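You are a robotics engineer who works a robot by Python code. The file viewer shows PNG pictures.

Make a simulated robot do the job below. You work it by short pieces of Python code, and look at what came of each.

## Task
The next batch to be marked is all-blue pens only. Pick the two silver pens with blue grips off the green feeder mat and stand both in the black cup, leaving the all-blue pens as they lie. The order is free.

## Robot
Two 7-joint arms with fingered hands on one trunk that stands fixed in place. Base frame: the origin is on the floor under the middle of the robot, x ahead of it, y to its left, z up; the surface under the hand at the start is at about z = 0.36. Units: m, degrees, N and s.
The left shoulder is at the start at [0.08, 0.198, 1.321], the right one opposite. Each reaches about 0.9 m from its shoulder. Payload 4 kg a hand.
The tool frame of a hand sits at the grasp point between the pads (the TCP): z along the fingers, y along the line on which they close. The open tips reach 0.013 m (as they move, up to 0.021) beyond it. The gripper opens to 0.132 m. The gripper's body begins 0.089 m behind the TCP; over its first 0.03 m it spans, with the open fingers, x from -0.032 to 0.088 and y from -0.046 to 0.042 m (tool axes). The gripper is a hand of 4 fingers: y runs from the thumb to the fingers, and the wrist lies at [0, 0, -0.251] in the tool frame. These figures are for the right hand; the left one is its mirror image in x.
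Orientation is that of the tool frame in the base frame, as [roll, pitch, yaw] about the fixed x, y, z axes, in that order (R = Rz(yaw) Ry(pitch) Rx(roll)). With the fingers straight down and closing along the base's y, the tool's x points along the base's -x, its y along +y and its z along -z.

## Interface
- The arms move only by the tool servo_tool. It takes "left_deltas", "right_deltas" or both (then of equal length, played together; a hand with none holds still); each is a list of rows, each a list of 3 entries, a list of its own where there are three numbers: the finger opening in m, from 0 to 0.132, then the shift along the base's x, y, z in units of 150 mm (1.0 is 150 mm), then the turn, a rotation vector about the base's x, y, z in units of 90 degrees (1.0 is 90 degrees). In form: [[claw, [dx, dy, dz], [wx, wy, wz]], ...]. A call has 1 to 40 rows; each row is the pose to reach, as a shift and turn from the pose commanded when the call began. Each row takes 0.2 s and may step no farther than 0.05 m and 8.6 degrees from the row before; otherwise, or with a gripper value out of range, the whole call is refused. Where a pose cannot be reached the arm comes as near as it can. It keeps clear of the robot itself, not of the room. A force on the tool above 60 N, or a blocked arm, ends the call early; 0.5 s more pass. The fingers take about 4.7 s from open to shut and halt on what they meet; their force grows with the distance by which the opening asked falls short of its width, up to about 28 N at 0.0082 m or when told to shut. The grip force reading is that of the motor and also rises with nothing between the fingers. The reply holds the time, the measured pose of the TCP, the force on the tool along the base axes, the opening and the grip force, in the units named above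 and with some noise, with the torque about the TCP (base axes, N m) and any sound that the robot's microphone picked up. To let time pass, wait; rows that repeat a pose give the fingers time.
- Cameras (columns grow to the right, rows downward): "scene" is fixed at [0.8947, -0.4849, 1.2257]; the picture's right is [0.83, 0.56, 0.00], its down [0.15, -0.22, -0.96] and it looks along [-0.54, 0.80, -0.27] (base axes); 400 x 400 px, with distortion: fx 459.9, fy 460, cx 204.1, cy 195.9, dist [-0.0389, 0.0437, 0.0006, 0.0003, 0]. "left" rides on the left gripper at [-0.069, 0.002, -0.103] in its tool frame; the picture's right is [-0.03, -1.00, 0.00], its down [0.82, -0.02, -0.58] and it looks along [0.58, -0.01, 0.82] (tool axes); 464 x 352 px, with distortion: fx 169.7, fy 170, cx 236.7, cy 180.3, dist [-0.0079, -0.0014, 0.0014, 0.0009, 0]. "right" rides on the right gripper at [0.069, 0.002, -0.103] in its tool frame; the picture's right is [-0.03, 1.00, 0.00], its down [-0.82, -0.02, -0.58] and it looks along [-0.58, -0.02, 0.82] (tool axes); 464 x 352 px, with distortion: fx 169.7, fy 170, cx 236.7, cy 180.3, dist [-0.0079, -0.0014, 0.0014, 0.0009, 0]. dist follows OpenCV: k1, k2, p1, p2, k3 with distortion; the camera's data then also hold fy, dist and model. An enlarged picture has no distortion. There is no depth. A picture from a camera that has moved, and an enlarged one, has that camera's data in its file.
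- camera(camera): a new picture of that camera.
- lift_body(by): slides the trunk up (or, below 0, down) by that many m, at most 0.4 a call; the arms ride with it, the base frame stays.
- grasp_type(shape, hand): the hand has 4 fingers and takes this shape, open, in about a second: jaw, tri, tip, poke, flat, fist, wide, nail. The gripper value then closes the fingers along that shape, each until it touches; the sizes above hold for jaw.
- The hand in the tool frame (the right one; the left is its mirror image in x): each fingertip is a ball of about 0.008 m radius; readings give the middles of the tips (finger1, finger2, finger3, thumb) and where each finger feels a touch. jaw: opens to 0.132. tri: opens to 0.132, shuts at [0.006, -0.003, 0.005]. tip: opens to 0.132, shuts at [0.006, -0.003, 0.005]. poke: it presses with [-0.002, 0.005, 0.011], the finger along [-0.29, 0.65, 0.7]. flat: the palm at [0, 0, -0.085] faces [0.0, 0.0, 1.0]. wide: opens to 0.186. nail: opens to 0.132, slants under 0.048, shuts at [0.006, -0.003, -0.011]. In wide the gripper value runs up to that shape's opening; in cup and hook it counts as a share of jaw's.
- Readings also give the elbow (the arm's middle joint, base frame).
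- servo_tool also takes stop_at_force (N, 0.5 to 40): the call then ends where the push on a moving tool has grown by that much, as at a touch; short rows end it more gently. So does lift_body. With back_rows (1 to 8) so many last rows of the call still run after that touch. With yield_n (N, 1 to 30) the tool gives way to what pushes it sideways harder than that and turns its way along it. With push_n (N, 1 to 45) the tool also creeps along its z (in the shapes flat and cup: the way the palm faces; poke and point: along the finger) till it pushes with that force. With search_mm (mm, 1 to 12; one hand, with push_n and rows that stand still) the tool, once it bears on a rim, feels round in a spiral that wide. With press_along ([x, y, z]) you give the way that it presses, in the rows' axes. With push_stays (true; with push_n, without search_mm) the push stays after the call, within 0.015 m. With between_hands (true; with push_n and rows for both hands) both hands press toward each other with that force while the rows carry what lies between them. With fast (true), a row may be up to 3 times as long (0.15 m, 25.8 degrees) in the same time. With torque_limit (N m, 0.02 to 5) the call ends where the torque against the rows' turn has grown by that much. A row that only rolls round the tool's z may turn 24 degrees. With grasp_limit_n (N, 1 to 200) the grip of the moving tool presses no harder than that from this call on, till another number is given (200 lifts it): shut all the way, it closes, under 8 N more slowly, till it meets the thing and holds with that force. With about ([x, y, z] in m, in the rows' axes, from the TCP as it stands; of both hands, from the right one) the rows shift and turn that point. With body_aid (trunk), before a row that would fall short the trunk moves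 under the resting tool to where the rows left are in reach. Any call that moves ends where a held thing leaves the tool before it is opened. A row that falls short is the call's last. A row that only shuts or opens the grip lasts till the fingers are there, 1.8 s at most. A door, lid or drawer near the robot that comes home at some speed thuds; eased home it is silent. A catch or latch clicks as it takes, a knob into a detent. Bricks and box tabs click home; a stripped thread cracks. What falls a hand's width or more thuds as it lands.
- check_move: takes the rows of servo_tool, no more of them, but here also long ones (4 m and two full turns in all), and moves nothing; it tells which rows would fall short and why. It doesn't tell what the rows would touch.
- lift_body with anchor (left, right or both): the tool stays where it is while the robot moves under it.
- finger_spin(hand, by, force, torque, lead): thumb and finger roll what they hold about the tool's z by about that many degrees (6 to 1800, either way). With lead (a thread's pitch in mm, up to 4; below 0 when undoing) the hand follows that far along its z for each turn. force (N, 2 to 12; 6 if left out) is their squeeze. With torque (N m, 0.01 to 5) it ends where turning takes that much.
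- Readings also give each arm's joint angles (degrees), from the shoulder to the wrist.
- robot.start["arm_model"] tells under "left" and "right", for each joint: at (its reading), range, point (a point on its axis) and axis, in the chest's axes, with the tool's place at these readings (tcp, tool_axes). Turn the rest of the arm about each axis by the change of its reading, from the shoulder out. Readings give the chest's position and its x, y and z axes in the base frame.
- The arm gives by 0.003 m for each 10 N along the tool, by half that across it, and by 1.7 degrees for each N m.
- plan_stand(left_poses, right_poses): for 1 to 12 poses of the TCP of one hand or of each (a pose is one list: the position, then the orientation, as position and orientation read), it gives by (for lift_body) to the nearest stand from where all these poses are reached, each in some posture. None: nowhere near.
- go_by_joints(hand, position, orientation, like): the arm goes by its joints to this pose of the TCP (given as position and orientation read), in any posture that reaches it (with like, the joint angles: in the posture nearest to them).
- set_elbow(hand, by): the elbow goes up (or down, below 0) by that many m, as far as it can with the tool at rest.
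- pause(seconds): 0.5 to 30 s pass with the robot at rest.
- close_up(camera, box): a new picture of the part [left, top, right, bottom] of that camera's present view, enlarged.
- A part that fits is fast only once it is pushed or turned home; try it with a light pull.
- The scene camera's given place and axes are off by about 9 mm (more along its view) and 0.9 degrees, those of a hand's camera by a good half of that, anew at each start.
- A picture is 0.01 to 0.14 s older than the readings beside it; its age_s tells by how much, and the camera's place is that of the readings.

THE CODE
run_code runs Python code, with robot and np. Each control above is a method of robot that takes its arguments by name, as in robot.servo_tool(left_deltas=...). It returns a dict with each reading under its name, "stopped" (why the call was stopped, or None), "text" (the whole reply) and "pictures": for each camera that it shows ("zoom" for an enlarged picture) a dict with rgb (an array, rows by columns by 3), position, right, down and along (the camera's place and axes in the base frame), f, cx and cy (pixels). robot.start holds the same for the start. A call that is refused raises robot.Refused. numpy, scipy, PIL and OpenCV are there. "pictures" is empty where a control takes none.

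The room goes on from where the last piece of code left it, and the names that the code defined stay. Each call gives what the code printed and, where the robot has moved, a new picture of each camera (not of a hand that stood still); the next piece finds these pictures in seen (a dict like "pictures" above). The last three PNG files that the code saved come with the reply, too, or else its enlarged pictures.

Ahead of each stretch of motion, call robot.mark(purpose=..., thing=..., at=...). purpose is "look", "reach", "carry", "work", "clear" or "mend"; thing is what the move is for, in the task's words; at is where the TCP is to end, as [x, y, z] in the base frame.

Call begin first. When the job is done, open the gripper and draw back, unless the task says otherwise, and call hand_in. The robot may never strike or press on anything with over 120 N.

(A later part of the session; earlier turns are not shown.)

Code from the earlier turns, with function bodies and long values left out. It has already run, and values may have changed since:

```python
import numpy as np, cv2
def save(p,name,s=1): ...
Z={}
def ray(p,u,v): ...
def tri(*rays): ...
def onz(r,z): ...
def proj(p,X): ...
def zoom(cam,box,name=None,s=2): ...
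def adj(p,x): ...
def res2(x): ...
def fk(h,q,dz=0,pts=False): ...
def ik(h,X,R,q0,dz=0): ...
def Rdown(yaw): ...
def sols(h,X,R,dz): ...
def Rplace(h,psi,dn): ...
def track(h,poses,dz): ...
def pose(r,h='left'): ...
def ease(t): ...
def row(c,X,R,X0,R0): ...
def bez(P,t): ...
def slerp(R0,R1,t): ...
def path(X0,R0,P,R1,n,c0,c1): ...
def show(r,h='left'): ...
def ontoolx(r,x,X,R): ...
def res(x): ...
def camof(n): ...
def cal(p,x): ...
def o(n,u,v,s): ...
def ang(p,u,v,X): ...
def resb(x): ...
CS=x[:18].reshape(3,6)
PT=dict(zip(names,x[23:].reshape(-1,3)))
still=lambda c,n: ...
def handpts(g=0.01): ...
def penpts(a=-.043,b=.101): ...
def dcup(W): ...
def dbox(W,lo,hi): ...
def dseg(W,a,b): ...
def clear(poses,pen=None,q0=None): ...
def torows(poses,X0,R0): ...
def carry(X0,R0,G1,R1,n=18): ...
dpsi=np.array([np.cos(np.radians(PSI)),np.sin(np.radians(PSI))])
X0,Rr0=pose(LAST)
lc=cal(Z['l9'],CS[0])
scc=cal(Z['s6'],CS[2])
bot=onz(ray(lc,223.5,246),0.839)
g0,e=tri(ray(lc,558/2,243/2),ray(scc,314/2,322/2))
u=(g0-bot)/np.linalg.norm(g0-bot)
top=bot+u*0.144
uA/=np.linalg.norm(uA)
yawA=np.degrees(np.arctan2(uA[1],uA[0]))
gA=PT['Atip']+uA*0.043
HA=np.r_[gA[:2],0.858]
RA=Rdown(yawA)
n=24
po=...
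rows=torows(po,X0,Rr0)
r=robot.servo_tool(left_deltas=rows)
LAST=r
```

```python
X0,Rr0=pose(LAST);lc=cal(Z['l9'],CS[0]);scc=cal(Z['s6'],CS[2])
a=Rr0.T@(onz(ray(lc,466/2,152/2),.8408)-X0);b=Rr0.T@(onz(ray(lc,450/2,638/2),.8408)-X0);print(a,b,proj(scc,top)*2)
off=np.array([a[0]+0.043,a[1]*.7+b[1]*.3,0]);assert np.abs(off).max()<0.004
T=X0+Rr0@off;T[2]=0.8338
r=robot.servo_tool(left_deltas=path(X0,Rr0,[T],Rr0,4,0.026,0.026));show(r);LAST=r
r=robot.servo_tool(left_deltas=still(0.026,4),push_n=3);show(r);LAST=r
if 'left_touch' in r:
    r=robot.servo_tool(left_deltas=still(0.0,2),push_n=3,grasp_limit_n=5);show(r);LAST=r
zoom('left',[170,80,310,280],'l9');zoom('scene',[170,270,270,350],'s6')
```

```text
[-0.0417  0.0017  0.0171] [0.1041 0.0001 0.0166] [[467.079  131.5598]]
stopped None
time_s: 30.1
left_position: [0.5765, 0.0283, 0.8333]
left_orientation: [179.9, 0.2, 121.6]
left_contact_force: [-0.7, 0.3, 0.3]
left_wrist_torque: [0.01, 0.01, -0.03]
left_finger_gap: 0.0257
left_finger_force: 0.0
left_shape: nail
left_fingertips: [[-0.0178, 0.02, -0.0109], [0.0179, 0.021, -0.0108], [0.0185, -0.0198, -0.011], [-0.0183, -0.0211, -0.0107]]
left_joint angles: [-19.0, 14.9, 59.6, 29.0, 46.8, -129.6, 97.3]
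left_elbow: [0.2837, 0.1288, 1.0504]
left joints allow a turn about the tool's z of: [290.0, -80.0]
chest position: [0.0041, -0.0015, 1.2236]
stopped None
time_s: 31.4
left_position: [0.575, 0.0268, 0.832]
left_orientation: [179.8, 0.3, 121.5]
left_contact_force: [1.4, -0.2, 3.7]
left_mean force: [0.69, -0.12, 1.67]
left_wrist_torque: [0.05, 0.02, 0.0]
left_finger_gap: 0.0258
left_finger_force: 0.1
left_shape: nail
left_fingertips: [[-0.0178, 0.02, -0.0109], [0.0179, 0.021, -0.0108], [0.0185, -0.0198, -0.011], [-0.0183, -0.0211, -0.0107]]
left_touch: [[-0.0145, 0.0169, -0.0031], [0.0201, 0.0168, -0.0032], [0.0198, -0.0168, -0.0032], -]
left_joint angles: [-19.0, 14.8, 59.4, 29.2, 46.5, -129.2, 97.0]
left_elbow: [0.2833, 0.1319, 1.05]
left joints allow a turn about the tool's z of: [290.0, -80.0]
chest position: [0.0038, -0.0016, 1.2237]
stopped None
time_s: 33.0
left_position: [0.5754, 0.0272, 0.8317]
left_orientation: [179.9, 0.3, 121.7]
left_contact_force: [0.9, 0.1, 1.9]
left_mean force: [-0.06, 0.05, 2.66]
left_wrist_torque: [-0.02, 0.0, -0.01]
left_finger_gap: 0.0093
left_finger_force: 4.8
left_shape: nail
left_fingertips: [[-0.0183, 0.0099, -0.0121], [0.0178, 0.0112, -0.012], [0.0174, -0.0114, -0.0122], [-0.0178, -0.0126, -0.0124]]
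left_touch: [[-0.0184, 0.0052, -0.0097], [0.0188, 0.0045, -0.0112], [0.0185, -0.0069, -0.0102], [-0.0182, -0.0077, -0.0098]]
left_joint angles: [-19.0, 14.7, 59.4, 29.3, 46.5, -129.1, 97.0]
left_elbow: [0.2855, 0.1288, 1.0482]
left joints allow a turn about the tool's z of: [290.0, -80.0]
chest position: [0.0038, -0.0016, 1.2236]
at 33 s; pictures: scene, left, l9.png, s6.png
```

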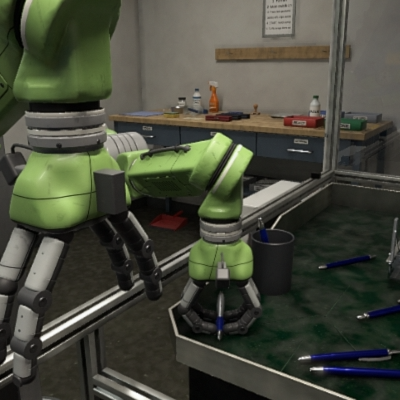

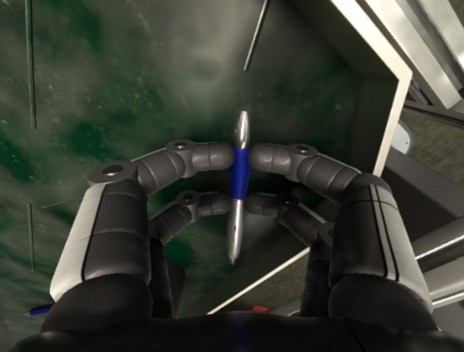

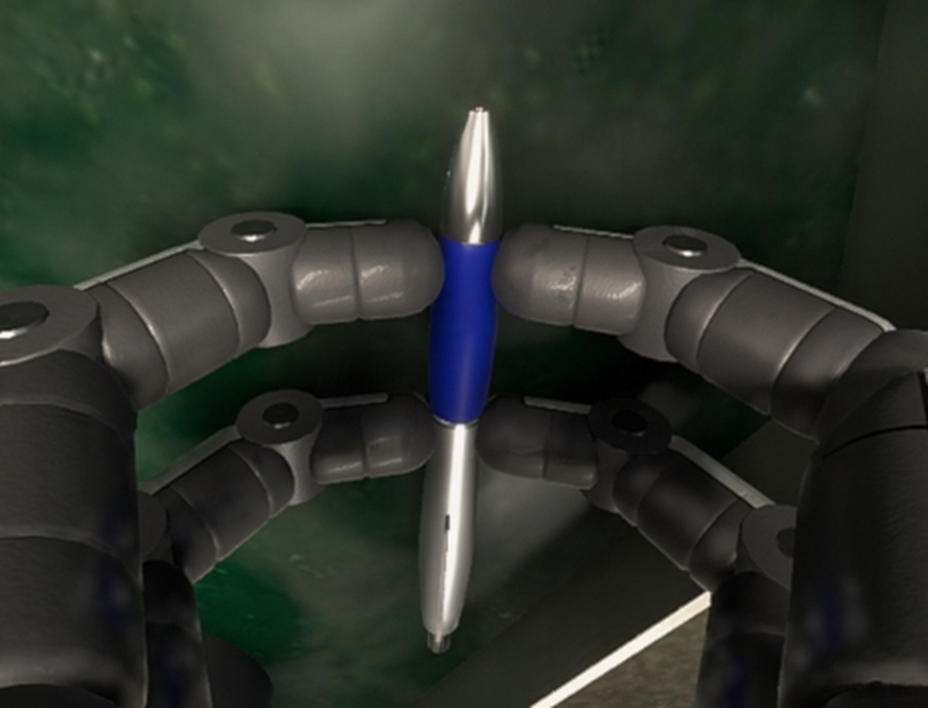

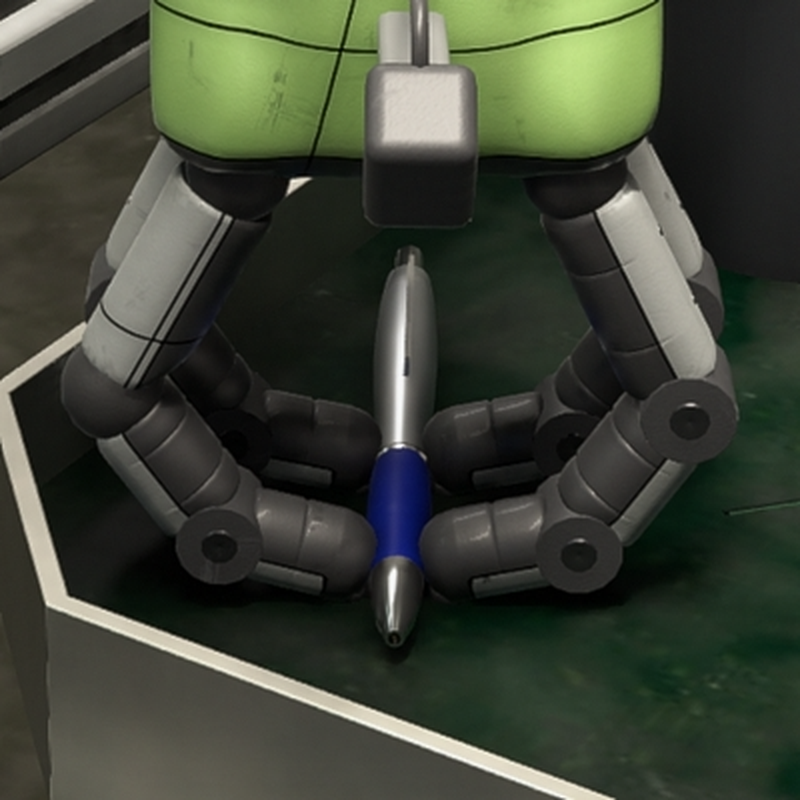

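```python
X0,Rr0=pose(LAST)
PSI=-48;dpsi=np.array([np.cos(np.radians(PSI)),np.sin(np.radians(PSI))]);RP=Rplace('left',PSI,16)
Gf=np.array([0.598,0.1905,0.961]);Xf=Gf+RP[:,2]*0.0095
G1=np.r_[Gf[:2]+dpsi*0.008,1.045];X1=G1+RP[:,2]*0.0095
po=[(0.0,X0+[0,0,0.008*i],Rr0) for i in(1,2,3)];A=po[-1][1];n=21
for i in range(1,n+1):
    t=i/n;s=0.3*(1-(1-t)**2)+0.7*ease(t)
    po.append((0.0,bez([A,A+[0,0,.11],[0.615,0.15,1.10],X1],s),slerp(Rr0,RP,ease(np.clip((t-.12)/.88,0,1)))))
po2=[(0.0,X1+(Xf-X1)*ease(i/7),RP) for i in range(1,8)]
clear(po+po2+[(0.026,Xf,RP)],penpts());rows=torows(po,X0,Rr0)
print(robot.check_move(left_deltas=torows(po+po2,X0,Rr0))['text'])
```

```text
0 [0.575 0.027 0.84 ] cup 0.056 mat 0.005 chute 0.238 wall 0.017 rail 0.087 ['0.070'] [  47. -130.   98.] 0.0
1 [0.575 0.027 0.848] cup 0.056 mat 0.013 chute 0.238 wall 0.014 rail 0.092 ['0.069'] [  48. -131.   98.] 0.0
2 [0.575 0.027 0.856] cup 0.056 mat 0.021 chute 0.238 wall 0.015 rail 0.098 ['0.068'] [  49. -132.   99.] 0.0
3 [0.576 0.028 0.866] cup 0.055 mat 0.032 chute 0.238 wall 0.020 rail 0.105 ['0.068'] [  50. -134.  100.] 0.0
4 [0.576 0.029 0.88 ] cup 0.054 mat 0.045 chute 0.236 wall 0.030 rail 0.115 ['0.068'] [  51. -136.  102.] 0.0
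5 [0.577 0.032 0.895] cup 0.051 mat 0.061 chute 0.233 wall 0.044 rail 0.126 ['0.066'] [  53. -138.  103.] 0.0
6 [0.578 0.037 0.913] cup 0.046 mat 0.078 chute 0.228 wall 0.058 rail 0.137 ['0.058'] [  55. -140.  104.] 0.0
7 [0.58  0.044 0.932] cup 0.040 mat 0.093 chute 0.221 wall 0.073 rail 0.145 ['0.049'] [  57. -141.  104.] 0.0
8 [0.583 0.052 0.951] cup 0.037 mat 0.107 chute 0.213 wall 0.087 rail 0.151 ['0.039'] [  60. -142.  104.] 0.0
9 [0.586 0.063 0.97 ] cup 0.037 mat 0.120 chute 0.206 wall 0.099 rail 0.155 ['0.028'] [  63. -142.  103.] 0.0
10 [0.59  0.075 0.989] cup 0.041 mat 0.130 chute 0.199 wall 0.111 rail 0.158 ['0.019'] [  66. -141.  101.] 0.0
11 [0.593 0.087 1.006] cup 0.046 mat 0.139 chute 0.192 wall 0.120 rail 0.158 ['0.015'] [  69. -139.   99.] 0.0
12 [0.597 0.101 1.022] cup 0.051 mat 0.145 chute 0.186 wall 0.127 rail 0.156 ['0.018'] [  73. -136.   97.] 0.0
13 [0.6   0.114 1.035] cup 0.055 mat 0.149 chute 0.181 wall 0.128 rail 0.153 ['0.025'] [  76. -133.   94.] 0.0
14 [0.603 0.127 1.044] cup 0.057 mat 0.150 chute 0.177 wall 0.125 rail 0.147 ['0.032'] [  79. -129.   90.] 0.0
15 [0.606 0.139 1.051] cup 0.056 mat 0.149 chute 0.172 wall 0.122 rail 0.140 ['0.037'] [  82. -124.   87.] 0.0
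16 [0.608 0.149 1.055] cup 0.053 mat 0.145 chute 0.167 wall 0.119 rail 0.132 ['0.040'] [  85. -119.   82.] 0.0
17 [0.609 0.158 1.056] cup 0.049 mat 0.140 chute 0.162 wall 0.117 rail 0.122 ['0.042'] [  87. -114.   78.] 0.0
18 [0.61  0.164 1.055] cup 0.043 mat 0.134 chute 0.157 wall 0.115 rail 0.111 ['0.042'] [  90. -110.   74.] 0.0
19 [0.61  0.17  1.052] cup 0.038 mat 0.127 chute 0.153 wall 0.113 rail 0.100 ['0.041'] [  92. -106.   70.] 0.0
20 [0.61  0.173 1.049] cup 0.033 mat 0.121 chute 0.149 wall 0.112 rail 0.091 ['0.039'] [  94. -102.   66.] 0.0
21 [0.61  0.176 1.046] cup 0.029 mat 0.115 chute 0.146 wall 0.112 rail 0.084 ['0.036'] [  96. -100.   64.] 0.0
22 [0.61  0.177 1.043] cup 0.026 mat 0.112 chute 0.144 wall 0.112 rail 0.080 ['0.034'] [ 97. -98.  62.] 0.0
23 [0.609 0.178 1.042] cup 0.025 mat 0.111 chute 0.144 wall 0.112 rail 0.079 ['0.033'] [ 97. -98.  61.] 0.0
24 [0.609 0.178 1.038] cup 0.022 mat 0.106 chute 0.142 wall 0.110 rail 0.077 ['0.032'] [ 97. -98.  60.] 0.0
25 [0.608 0.179 1.026] cup 0.016 mat 0.094 chute 0.138 wall 0.104 rail 0.073 ['0.029'] [ 97. -97.  58.] 0.0
26 [0.607 0.18  1.009] cup 0.014 mat 0.078 chute 0.134 wall 0.093 rail 0.065 ['0.019'] [ 97. -96.  56.] 0.0
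27 [0.606 0.181 0.991] cup 0.013 mat 0.060 chute 0.132 wall 0.082 rail 0.056 ['0.013'] [ 97. -95.  53.] 0.0
28 [0.605 0.183 0.975] cup 0.012 mat 0.043 chute 0.131 wall 0.066 rail 0.047 ['0.010'] [ 97. -94.  51.] 0.0
29 [0.604 0.183 0.963] cup 0.010 mat 0.031 chute 0.129 wall 0.054 rail 0.040 ['0.007'] [ 98. -94.  49.] 0.0
30 [0.604 0.184 0.958] cup 0.006 mat 0.027 chute 0.129 wall 0.049 rail 0.037 ['0.006'] [ 98. -94.  48.] 0.0
31 [0.604 0.184 0.958] cup 0.005 mat 0.027 chute 0.123 wall 0.049 rail 0.037 ['0.003'] [ 98. -94.  48.] 0.0
every row is in reach
left fingertips at the last pose, as now bent (base frame): [[0.607, 0.195, 0.978], [0.601, 0.203, 0.943], [0.584, 0.188, 0.943], [0.59, 0.18, 0.978]]
at 33 s; pictures: scene
```

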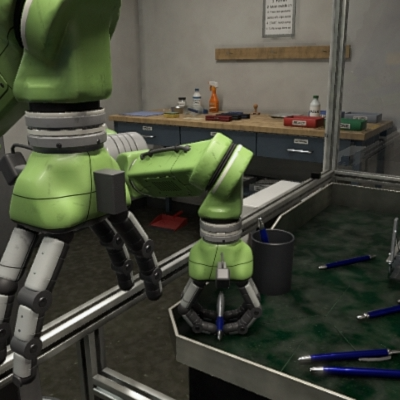

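```python
robot.mark(purpose='carry',thing='silver pen with blue grip (near one) to the black cup',at=[float(v) for v in Xf])
r=robot.servo_tool(left_deltas=rows);show(r);LAST=r
zoom('left',[130,90,350,330],'l9');zoom('scene',[190,120,380,310],'s6')
X0,Rr0=pose(LAST);Epred=X0+Rr0@np.array([.101,.002,-.012]);print(Epred,proj(cal(Z['l9'],CS[0]),Epred)*2,proj(cal(Z['s6'],CS[2]),Epred)*2)
```

```text
stopped None
time_s: 38.9
left_position: [0.6079, 0.1769, 1.0405]
left_orientation: [-179.7, 74.0, 132.4]
left_contact_force: [0.6, -0.6, -0.1]
left_wrist_torque: [-0.02, 0.0, -0.04]
left_finger_gap: 0.0092
left_finger_force: 4.9
left_shape: nail
left_fingertips: [[-0.0183, 0.0099, -0.0121], [0.0178, 0.0112, -0.012], [0.0174, -0.0114, -0.0122], [-0.0178, -0.0126, -0.0124]]
left_touch: [[-0.0178, 0.0045, -0.0115], [0.0189, 0.0051, -0.0117], [0.0178, -0.0058, -0.0109], [-0.018, -0.0071, -0.0105]]
left_joint angles: [23.7, -19.2, 79.1, 55.8, 97.2, -97.5, 59.7]
left_elbow: [0.1799, 0.243, 1.011]
left joints allow a turn about the tool's z of: [250.0, -120.0]
chest position: [0.0033, -0.0002, 1.2228]
[0.5829 0.2074 0.9467] [[452.3176 504.8481]] [[366.9034 440.6587]]
at 39 s; pictures: scene, left, l9.png, s6.png
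```

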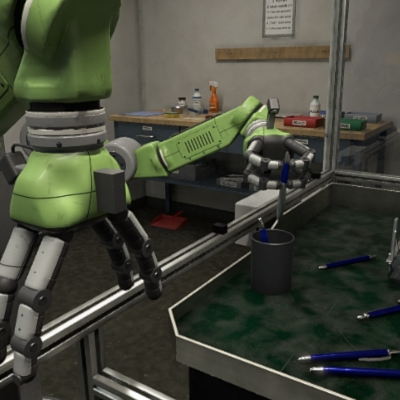

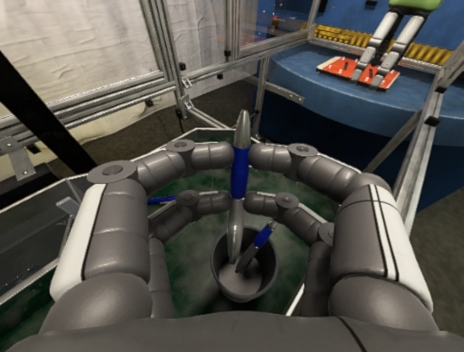

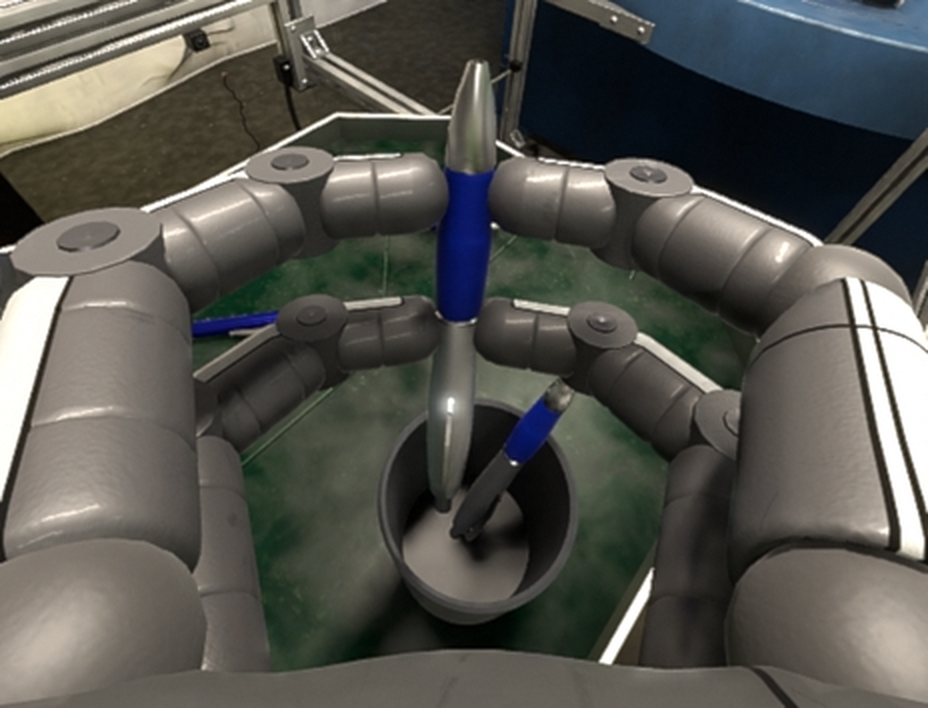

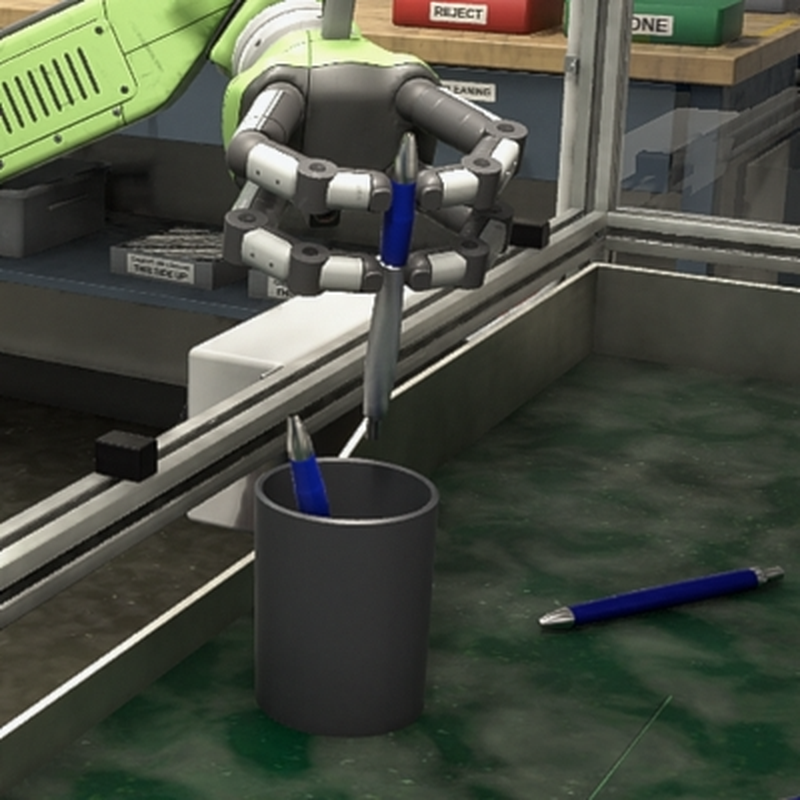

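```python
r=robot.servo_tool(left_deltas=path(X0,Rr0,[Xf],Rr0,7,0.0,0.0));show(r);LAST=r
zoom('left',[130,90,350,330],'l9');zoom('scene',[215,180,335,300],'s6')
```

```text
stopped None
time_s: 40.5
left_position: [0.6052, 0.1844, 0.958]
left_orientation: [-179.4, 74.2, 132.5]
left_contact_force: [-0.9, -0.8, -0.4]
left_wrist_torque: [0.0, 0.0, -0.01]
left_finger_gap: 0.0092
left_finger_force: 4.5
left_shape: nail
left_fingertips: [[-0.0183, 0.0099, -0.0121], [0.0178, 0.0112, -0.012], [0.0174, -0.0114, -0.0122], [-0.0178, -0.0126, -0.0124]]
left_touch: [[-0.0181, 0.0042, -0.0108], [0.0188, 0.0055, -0.011], [0.0179, -0.0065, -0.0113], [-0.0175, -0.0074, -0.0111]]
left_joint angles: [24.8, -20.6, 70.8, 54.6, 97.9, -93.5, 47.4]
left_elbow: [0.1627, 0.2396, 0.9861]
left joints allow a turn about the tool's z of: [230.0, -130.0]
chest position: [0.0035, -0.0, 1.2228]
at 41 s; pictures: scene, left, l9.png, s6.png
```

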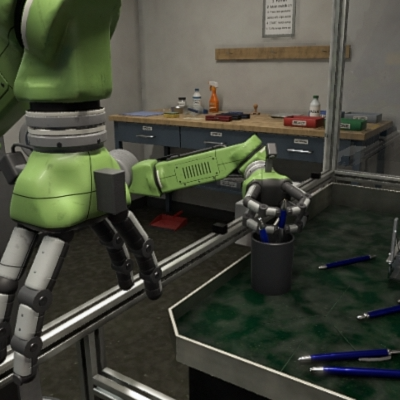

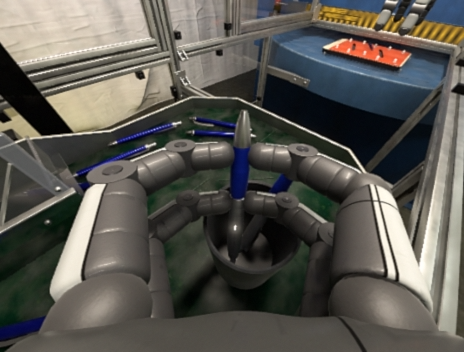

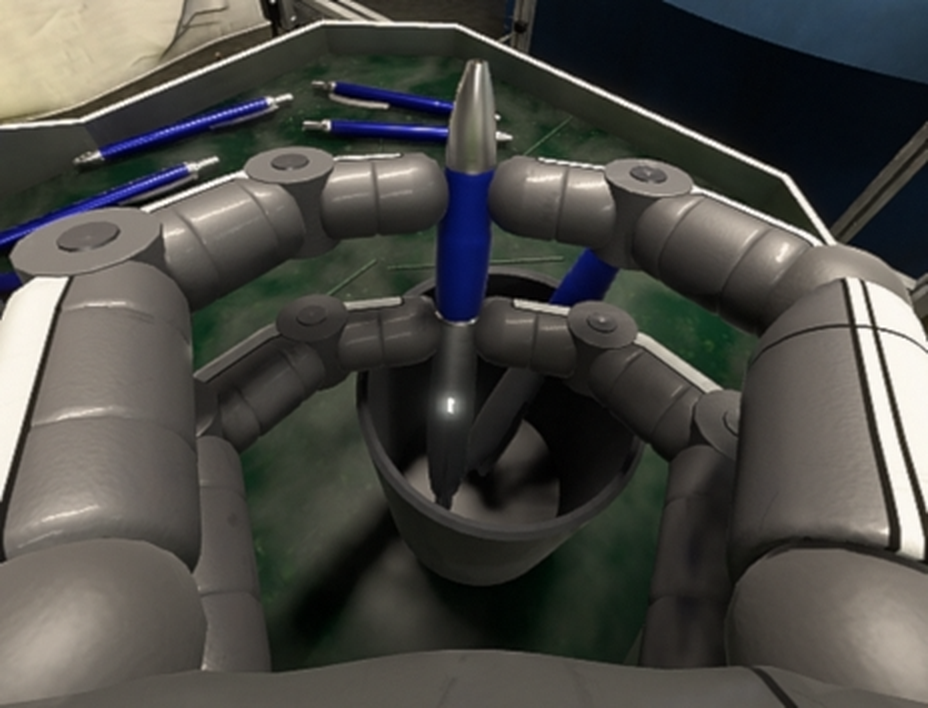

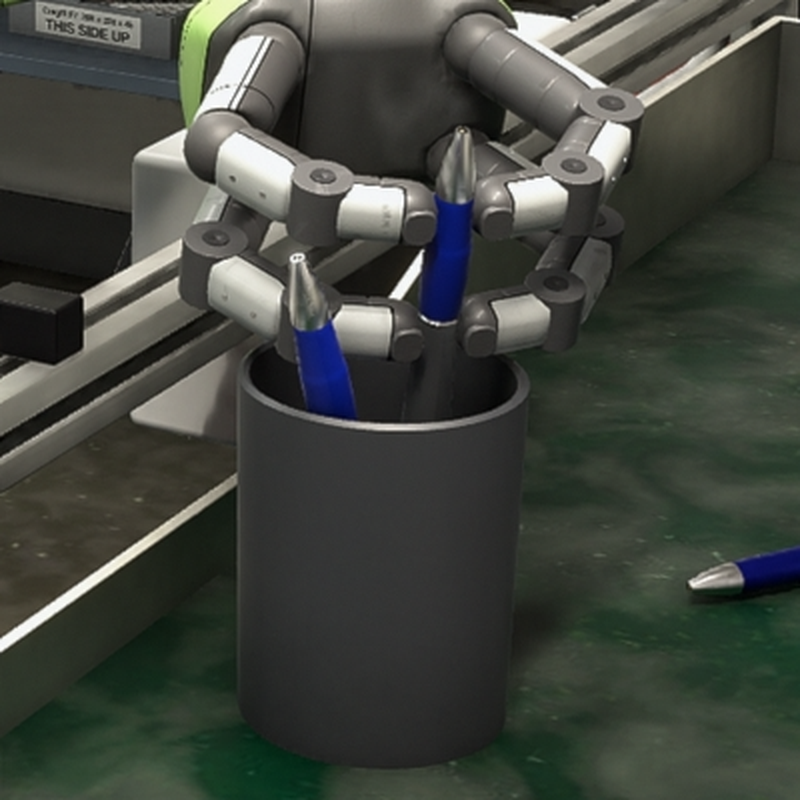

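```python
X0,Rr0=pose(LAST);XE=X0+np.r_[-dpsi*0.09,0.13]
robot.mark(purpose='clear',thing='silver pens in the black cup',at=[float(v) for v in XE])
r=robot.servo_tool(left_deltas=still(0.024,1));show(r);LAST=r
zoom('left',[130,90,350,330],'l9');zoom('scene',[215,180,335,300],'s6')
```

```text
stopped None
time_s: 41.9
left_position: [0.6053, 0.1845, 0.9585]
left_orientation: [-179.7, 73.9, 132.4]
left_contact_force: [0.0, 0.5, 0.4]
left_mean force: [0.06, -0.15, -0.03]
left_wrist_torque: [0.0, -0.05, 0.0]
left_finger_gap: 0.0227
left_finger_force: 0.1
left_shape: nail
left_fingertips: [[-0.0185, 0.0196, -0.0109], [0.0189, 0.0193, -0.0108], [0.0179, -0.0203, -0.0112], [-0.0178, -0.0199, -0.0092]]
left_joint angles: [24.8, -20.6, 70.8, 54.7, 97.9, -93.6, 47.5]
left_elbow: [0.1627, 0.2396, 0.9861]
left joints allow a turn about the tool's z of: [230.0, -130.0]
chest position: [0.0034, -0.0001, 1.2228]
at 42 s; pictures: scene, left, l9.png, s6.png
```

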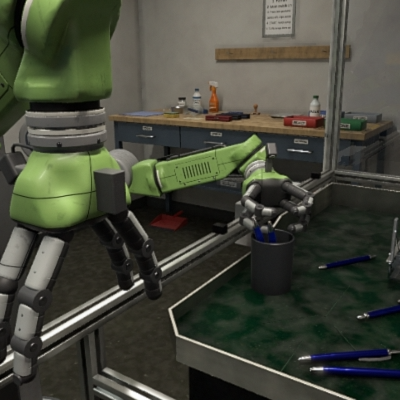

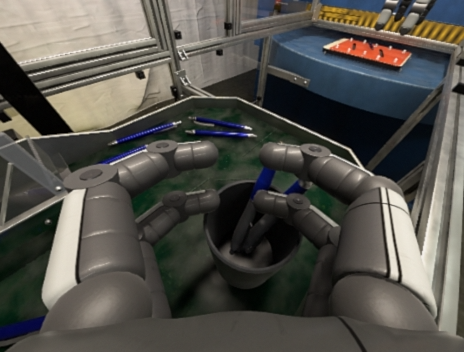

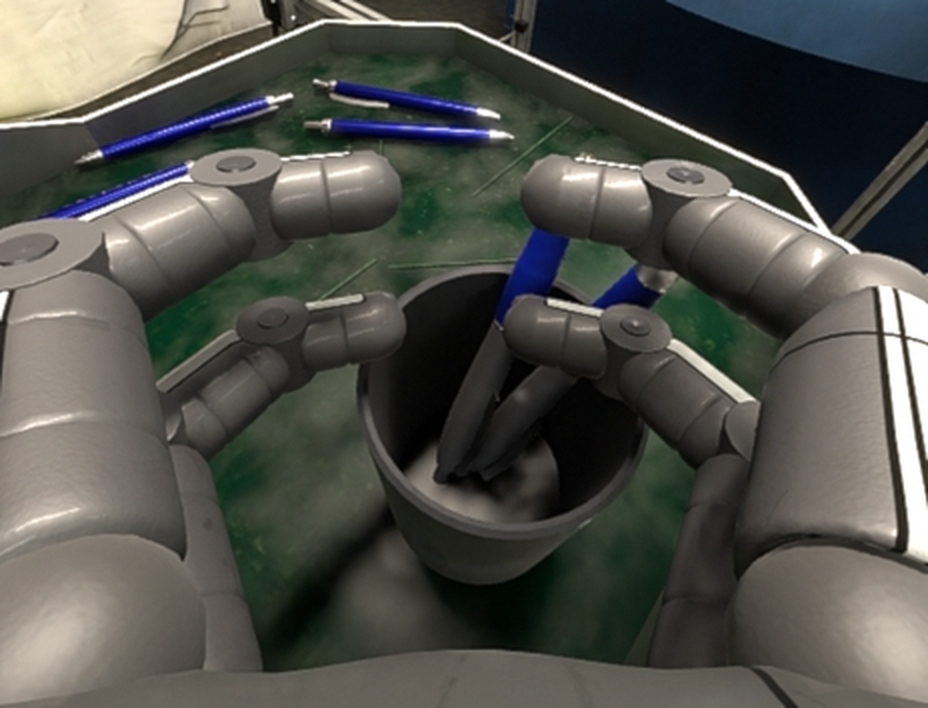

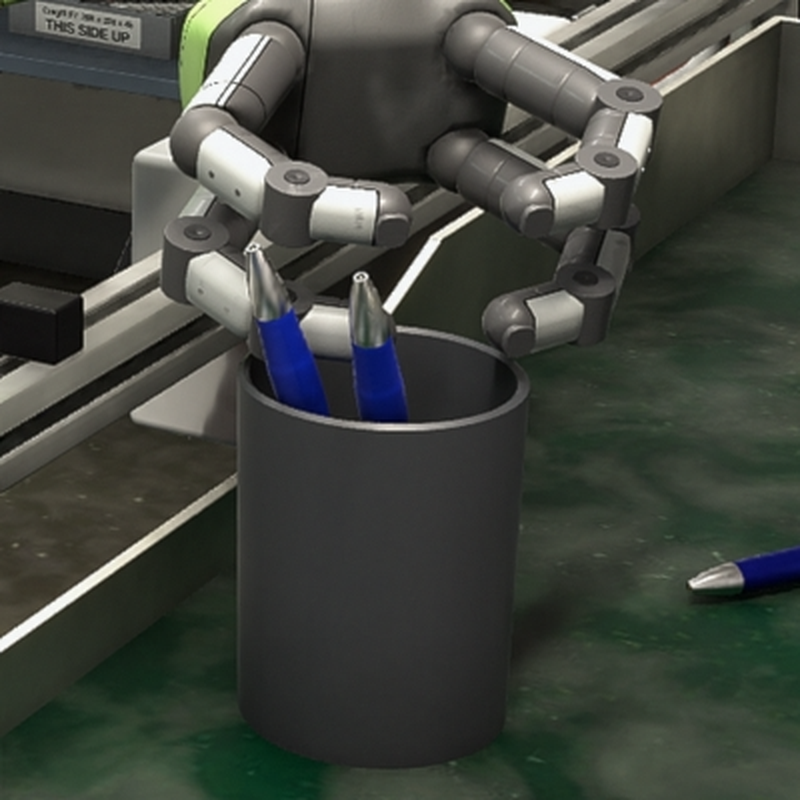

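```python
X0,Rr0=pose(LAST);n=11
po=[(0.024+max(0,i-3)*0.0055,bez([X0,X0+np.r_[-dpsi*0.055,0.04],XE],ease(i/n)),Rr0) for i in range(1,n+1)]
clear(po);rows=torows(po,X0,Rr0);c=robot.check_move(left_deltas=rows);print(c['text'])
assert c['text'].startswith('every row')
r=robot.servo_tool(left_deltas=rows);show(r);LAST=r
robot.pause(seconds=1.0)
zoom('scene',[200,210,400,400],'s7');zoom('left',[130,150,350,330],'l9')
a=Z['s1']['rgb'].astype(int);b=Z['s7']['rgb'].astype(int);save(((a+b)//2).astype(np.uint8),'d.png',2)
```

```text
0 [0.604 0.186 0.96 ] cup 0.007 mat 0.100 chute 0.124 wall 0.051 rail 0.041 ['0.007'] [ 98. -94.  48.] 0.0
1 [0.599 0.192 0.966] cup 0.012 mat 0.106 chute 0.128 wall 0.054 rail 0.046 ['0.014'] [ 99. -95.  49.] 0.0
2 [0.592 0.199 0.975] cup 0.021 mat 0.115 chute 0.134 wall 0.062 rail 0.053 ['0.026'] [100. -97.  50.] 0.0
3 [0.584 0.208 0.987] cup 0.033 mat 0.127 chute 0.140 wall 0.074 rail 0.062 ['0.039'] [ 101. -100.   53.] 0.0
4 [0.576 0.217 1.002] cup 0.048 mat 0.142 chute 0.146 wall 0.089 rail 0.074 ['0.054'] [ 103. -103.   55.] 0.0
5 [0.568 0.226 1.02 ] cup 0.067 mat 0.160 chute 0.155 wall 0.107 rail 0.086 ['0.070'] [ 105. -106.   58.] 0.0
6 [0.56  0.234 1.039] cup 0.088 mat 0.179 chute 0.166 wall 0.122 rail 0.098 ['0.087'] [ 107. -109.   62.] 0.0
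7 [0.554 0.241 1.057] cup 0.108 mat 0.197 chute 0.176 wall 0.136 rail 0.109 ['0.104'] [ 109. -112.   65.] 0.0
8 [0.549 0.247 1.073] cup 0.126 mat 0.213 chute 0.185 wall 0.150 rail 0.117 ['0.119'] [ 111. -114.   68.] 0.0
9 [0.546 0.25  1.084] cup 0.138 mat 0.224 chute 0.192 wall 0.160 rail 0.122 ['0.129'] [ 112. -116.   70.] 0.0
10 [0.545 0.251 1.088] cup 0.142 mat 0.228 chute 0.193 wall 0.164 rail 0.124 ['0.133'] [ 113. -116.   70.] 0.0
every row is in reach
left fingertips at the last pose, as now bent (base frame): [[0.556, 0.269, 1.109], [0.55, 0.276, 1.074], [0.52, 0.25, 1.074], [0.527, 0.242, 1.108]]
stopped None
time_s: 44.6
left_position: [0.546, 0.2515, 1.0887]
left_orientation: [-179.6, 74.0, 132.3]
left_contact_force: [0.0, 0.1, 0.3]
left_wrist_torque: [-0.02, -0.01, 0.03]
left_finger_gap: 0.0645
left_finger_force: 0.0
left_shape: nail
left_fingertips: [[-0.0178, 0.0414, 0.0018], [0.0184, 0.0428, 0.0018], [0.0181, -0.0427, 0.0015], [-0.0184, -0.0405, 0.0031]]
left_joint angles: [37.8, -21.9, 86.8, 57.9, 113.5, -116.9, 71.8]
left_elbow: [0.1616, 0.2619, 1.0255]
left joints allow a turn about the tool's z of: [260.0, -100.0]
chest position: [0.0023, 0.0002, 1.2186]
at 46 s; pictures: scene, left, s7.png, l9.png, d.png
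```

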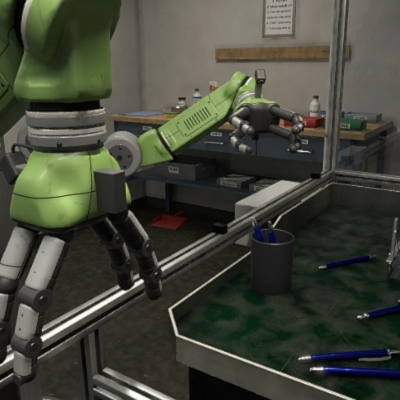

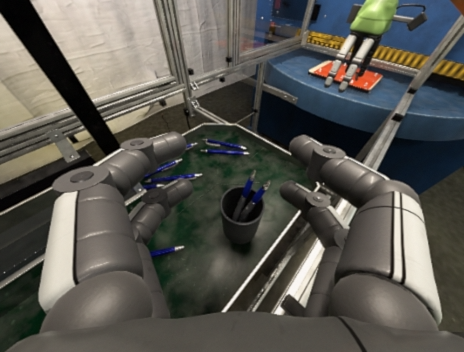

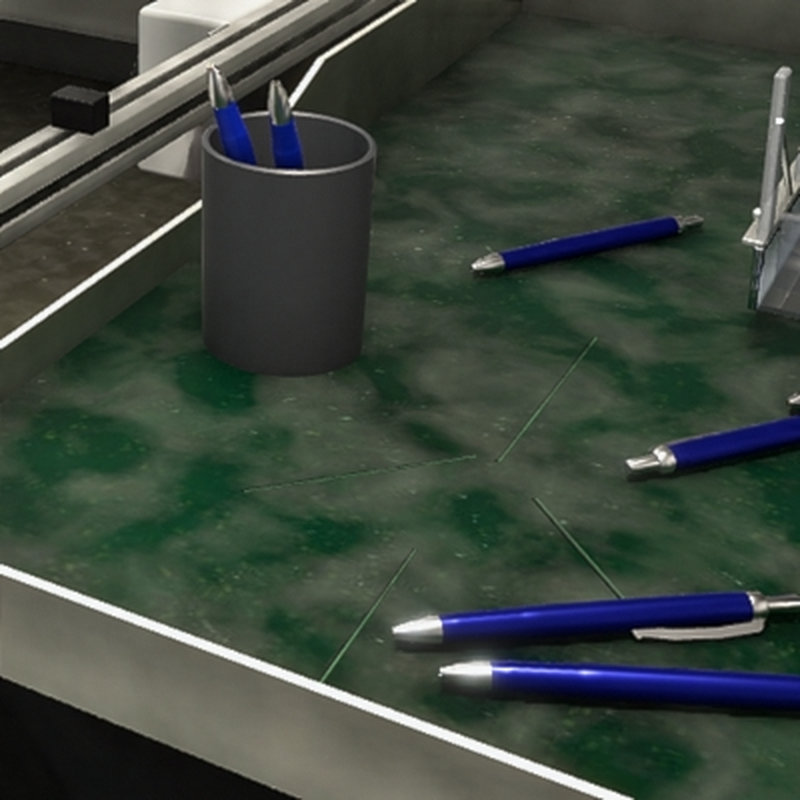

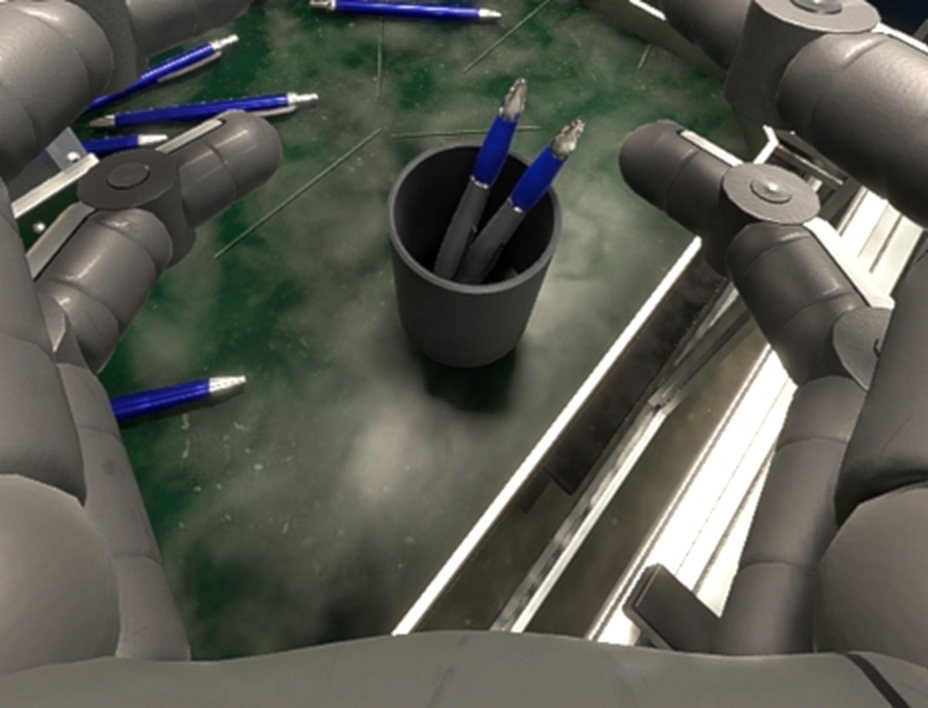

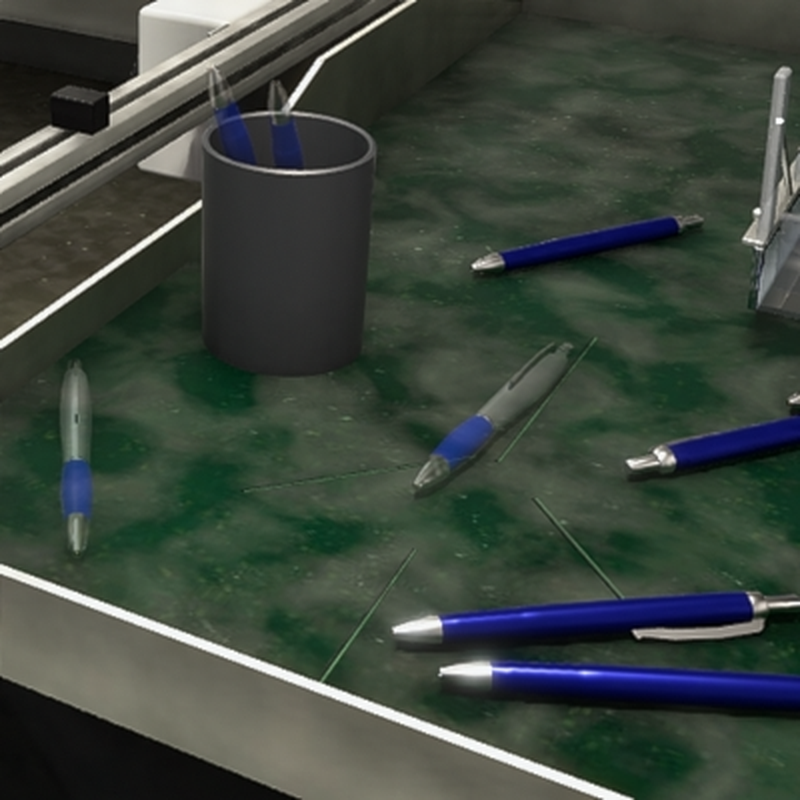

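Request:
hand_in()

```text
Handed in.
```

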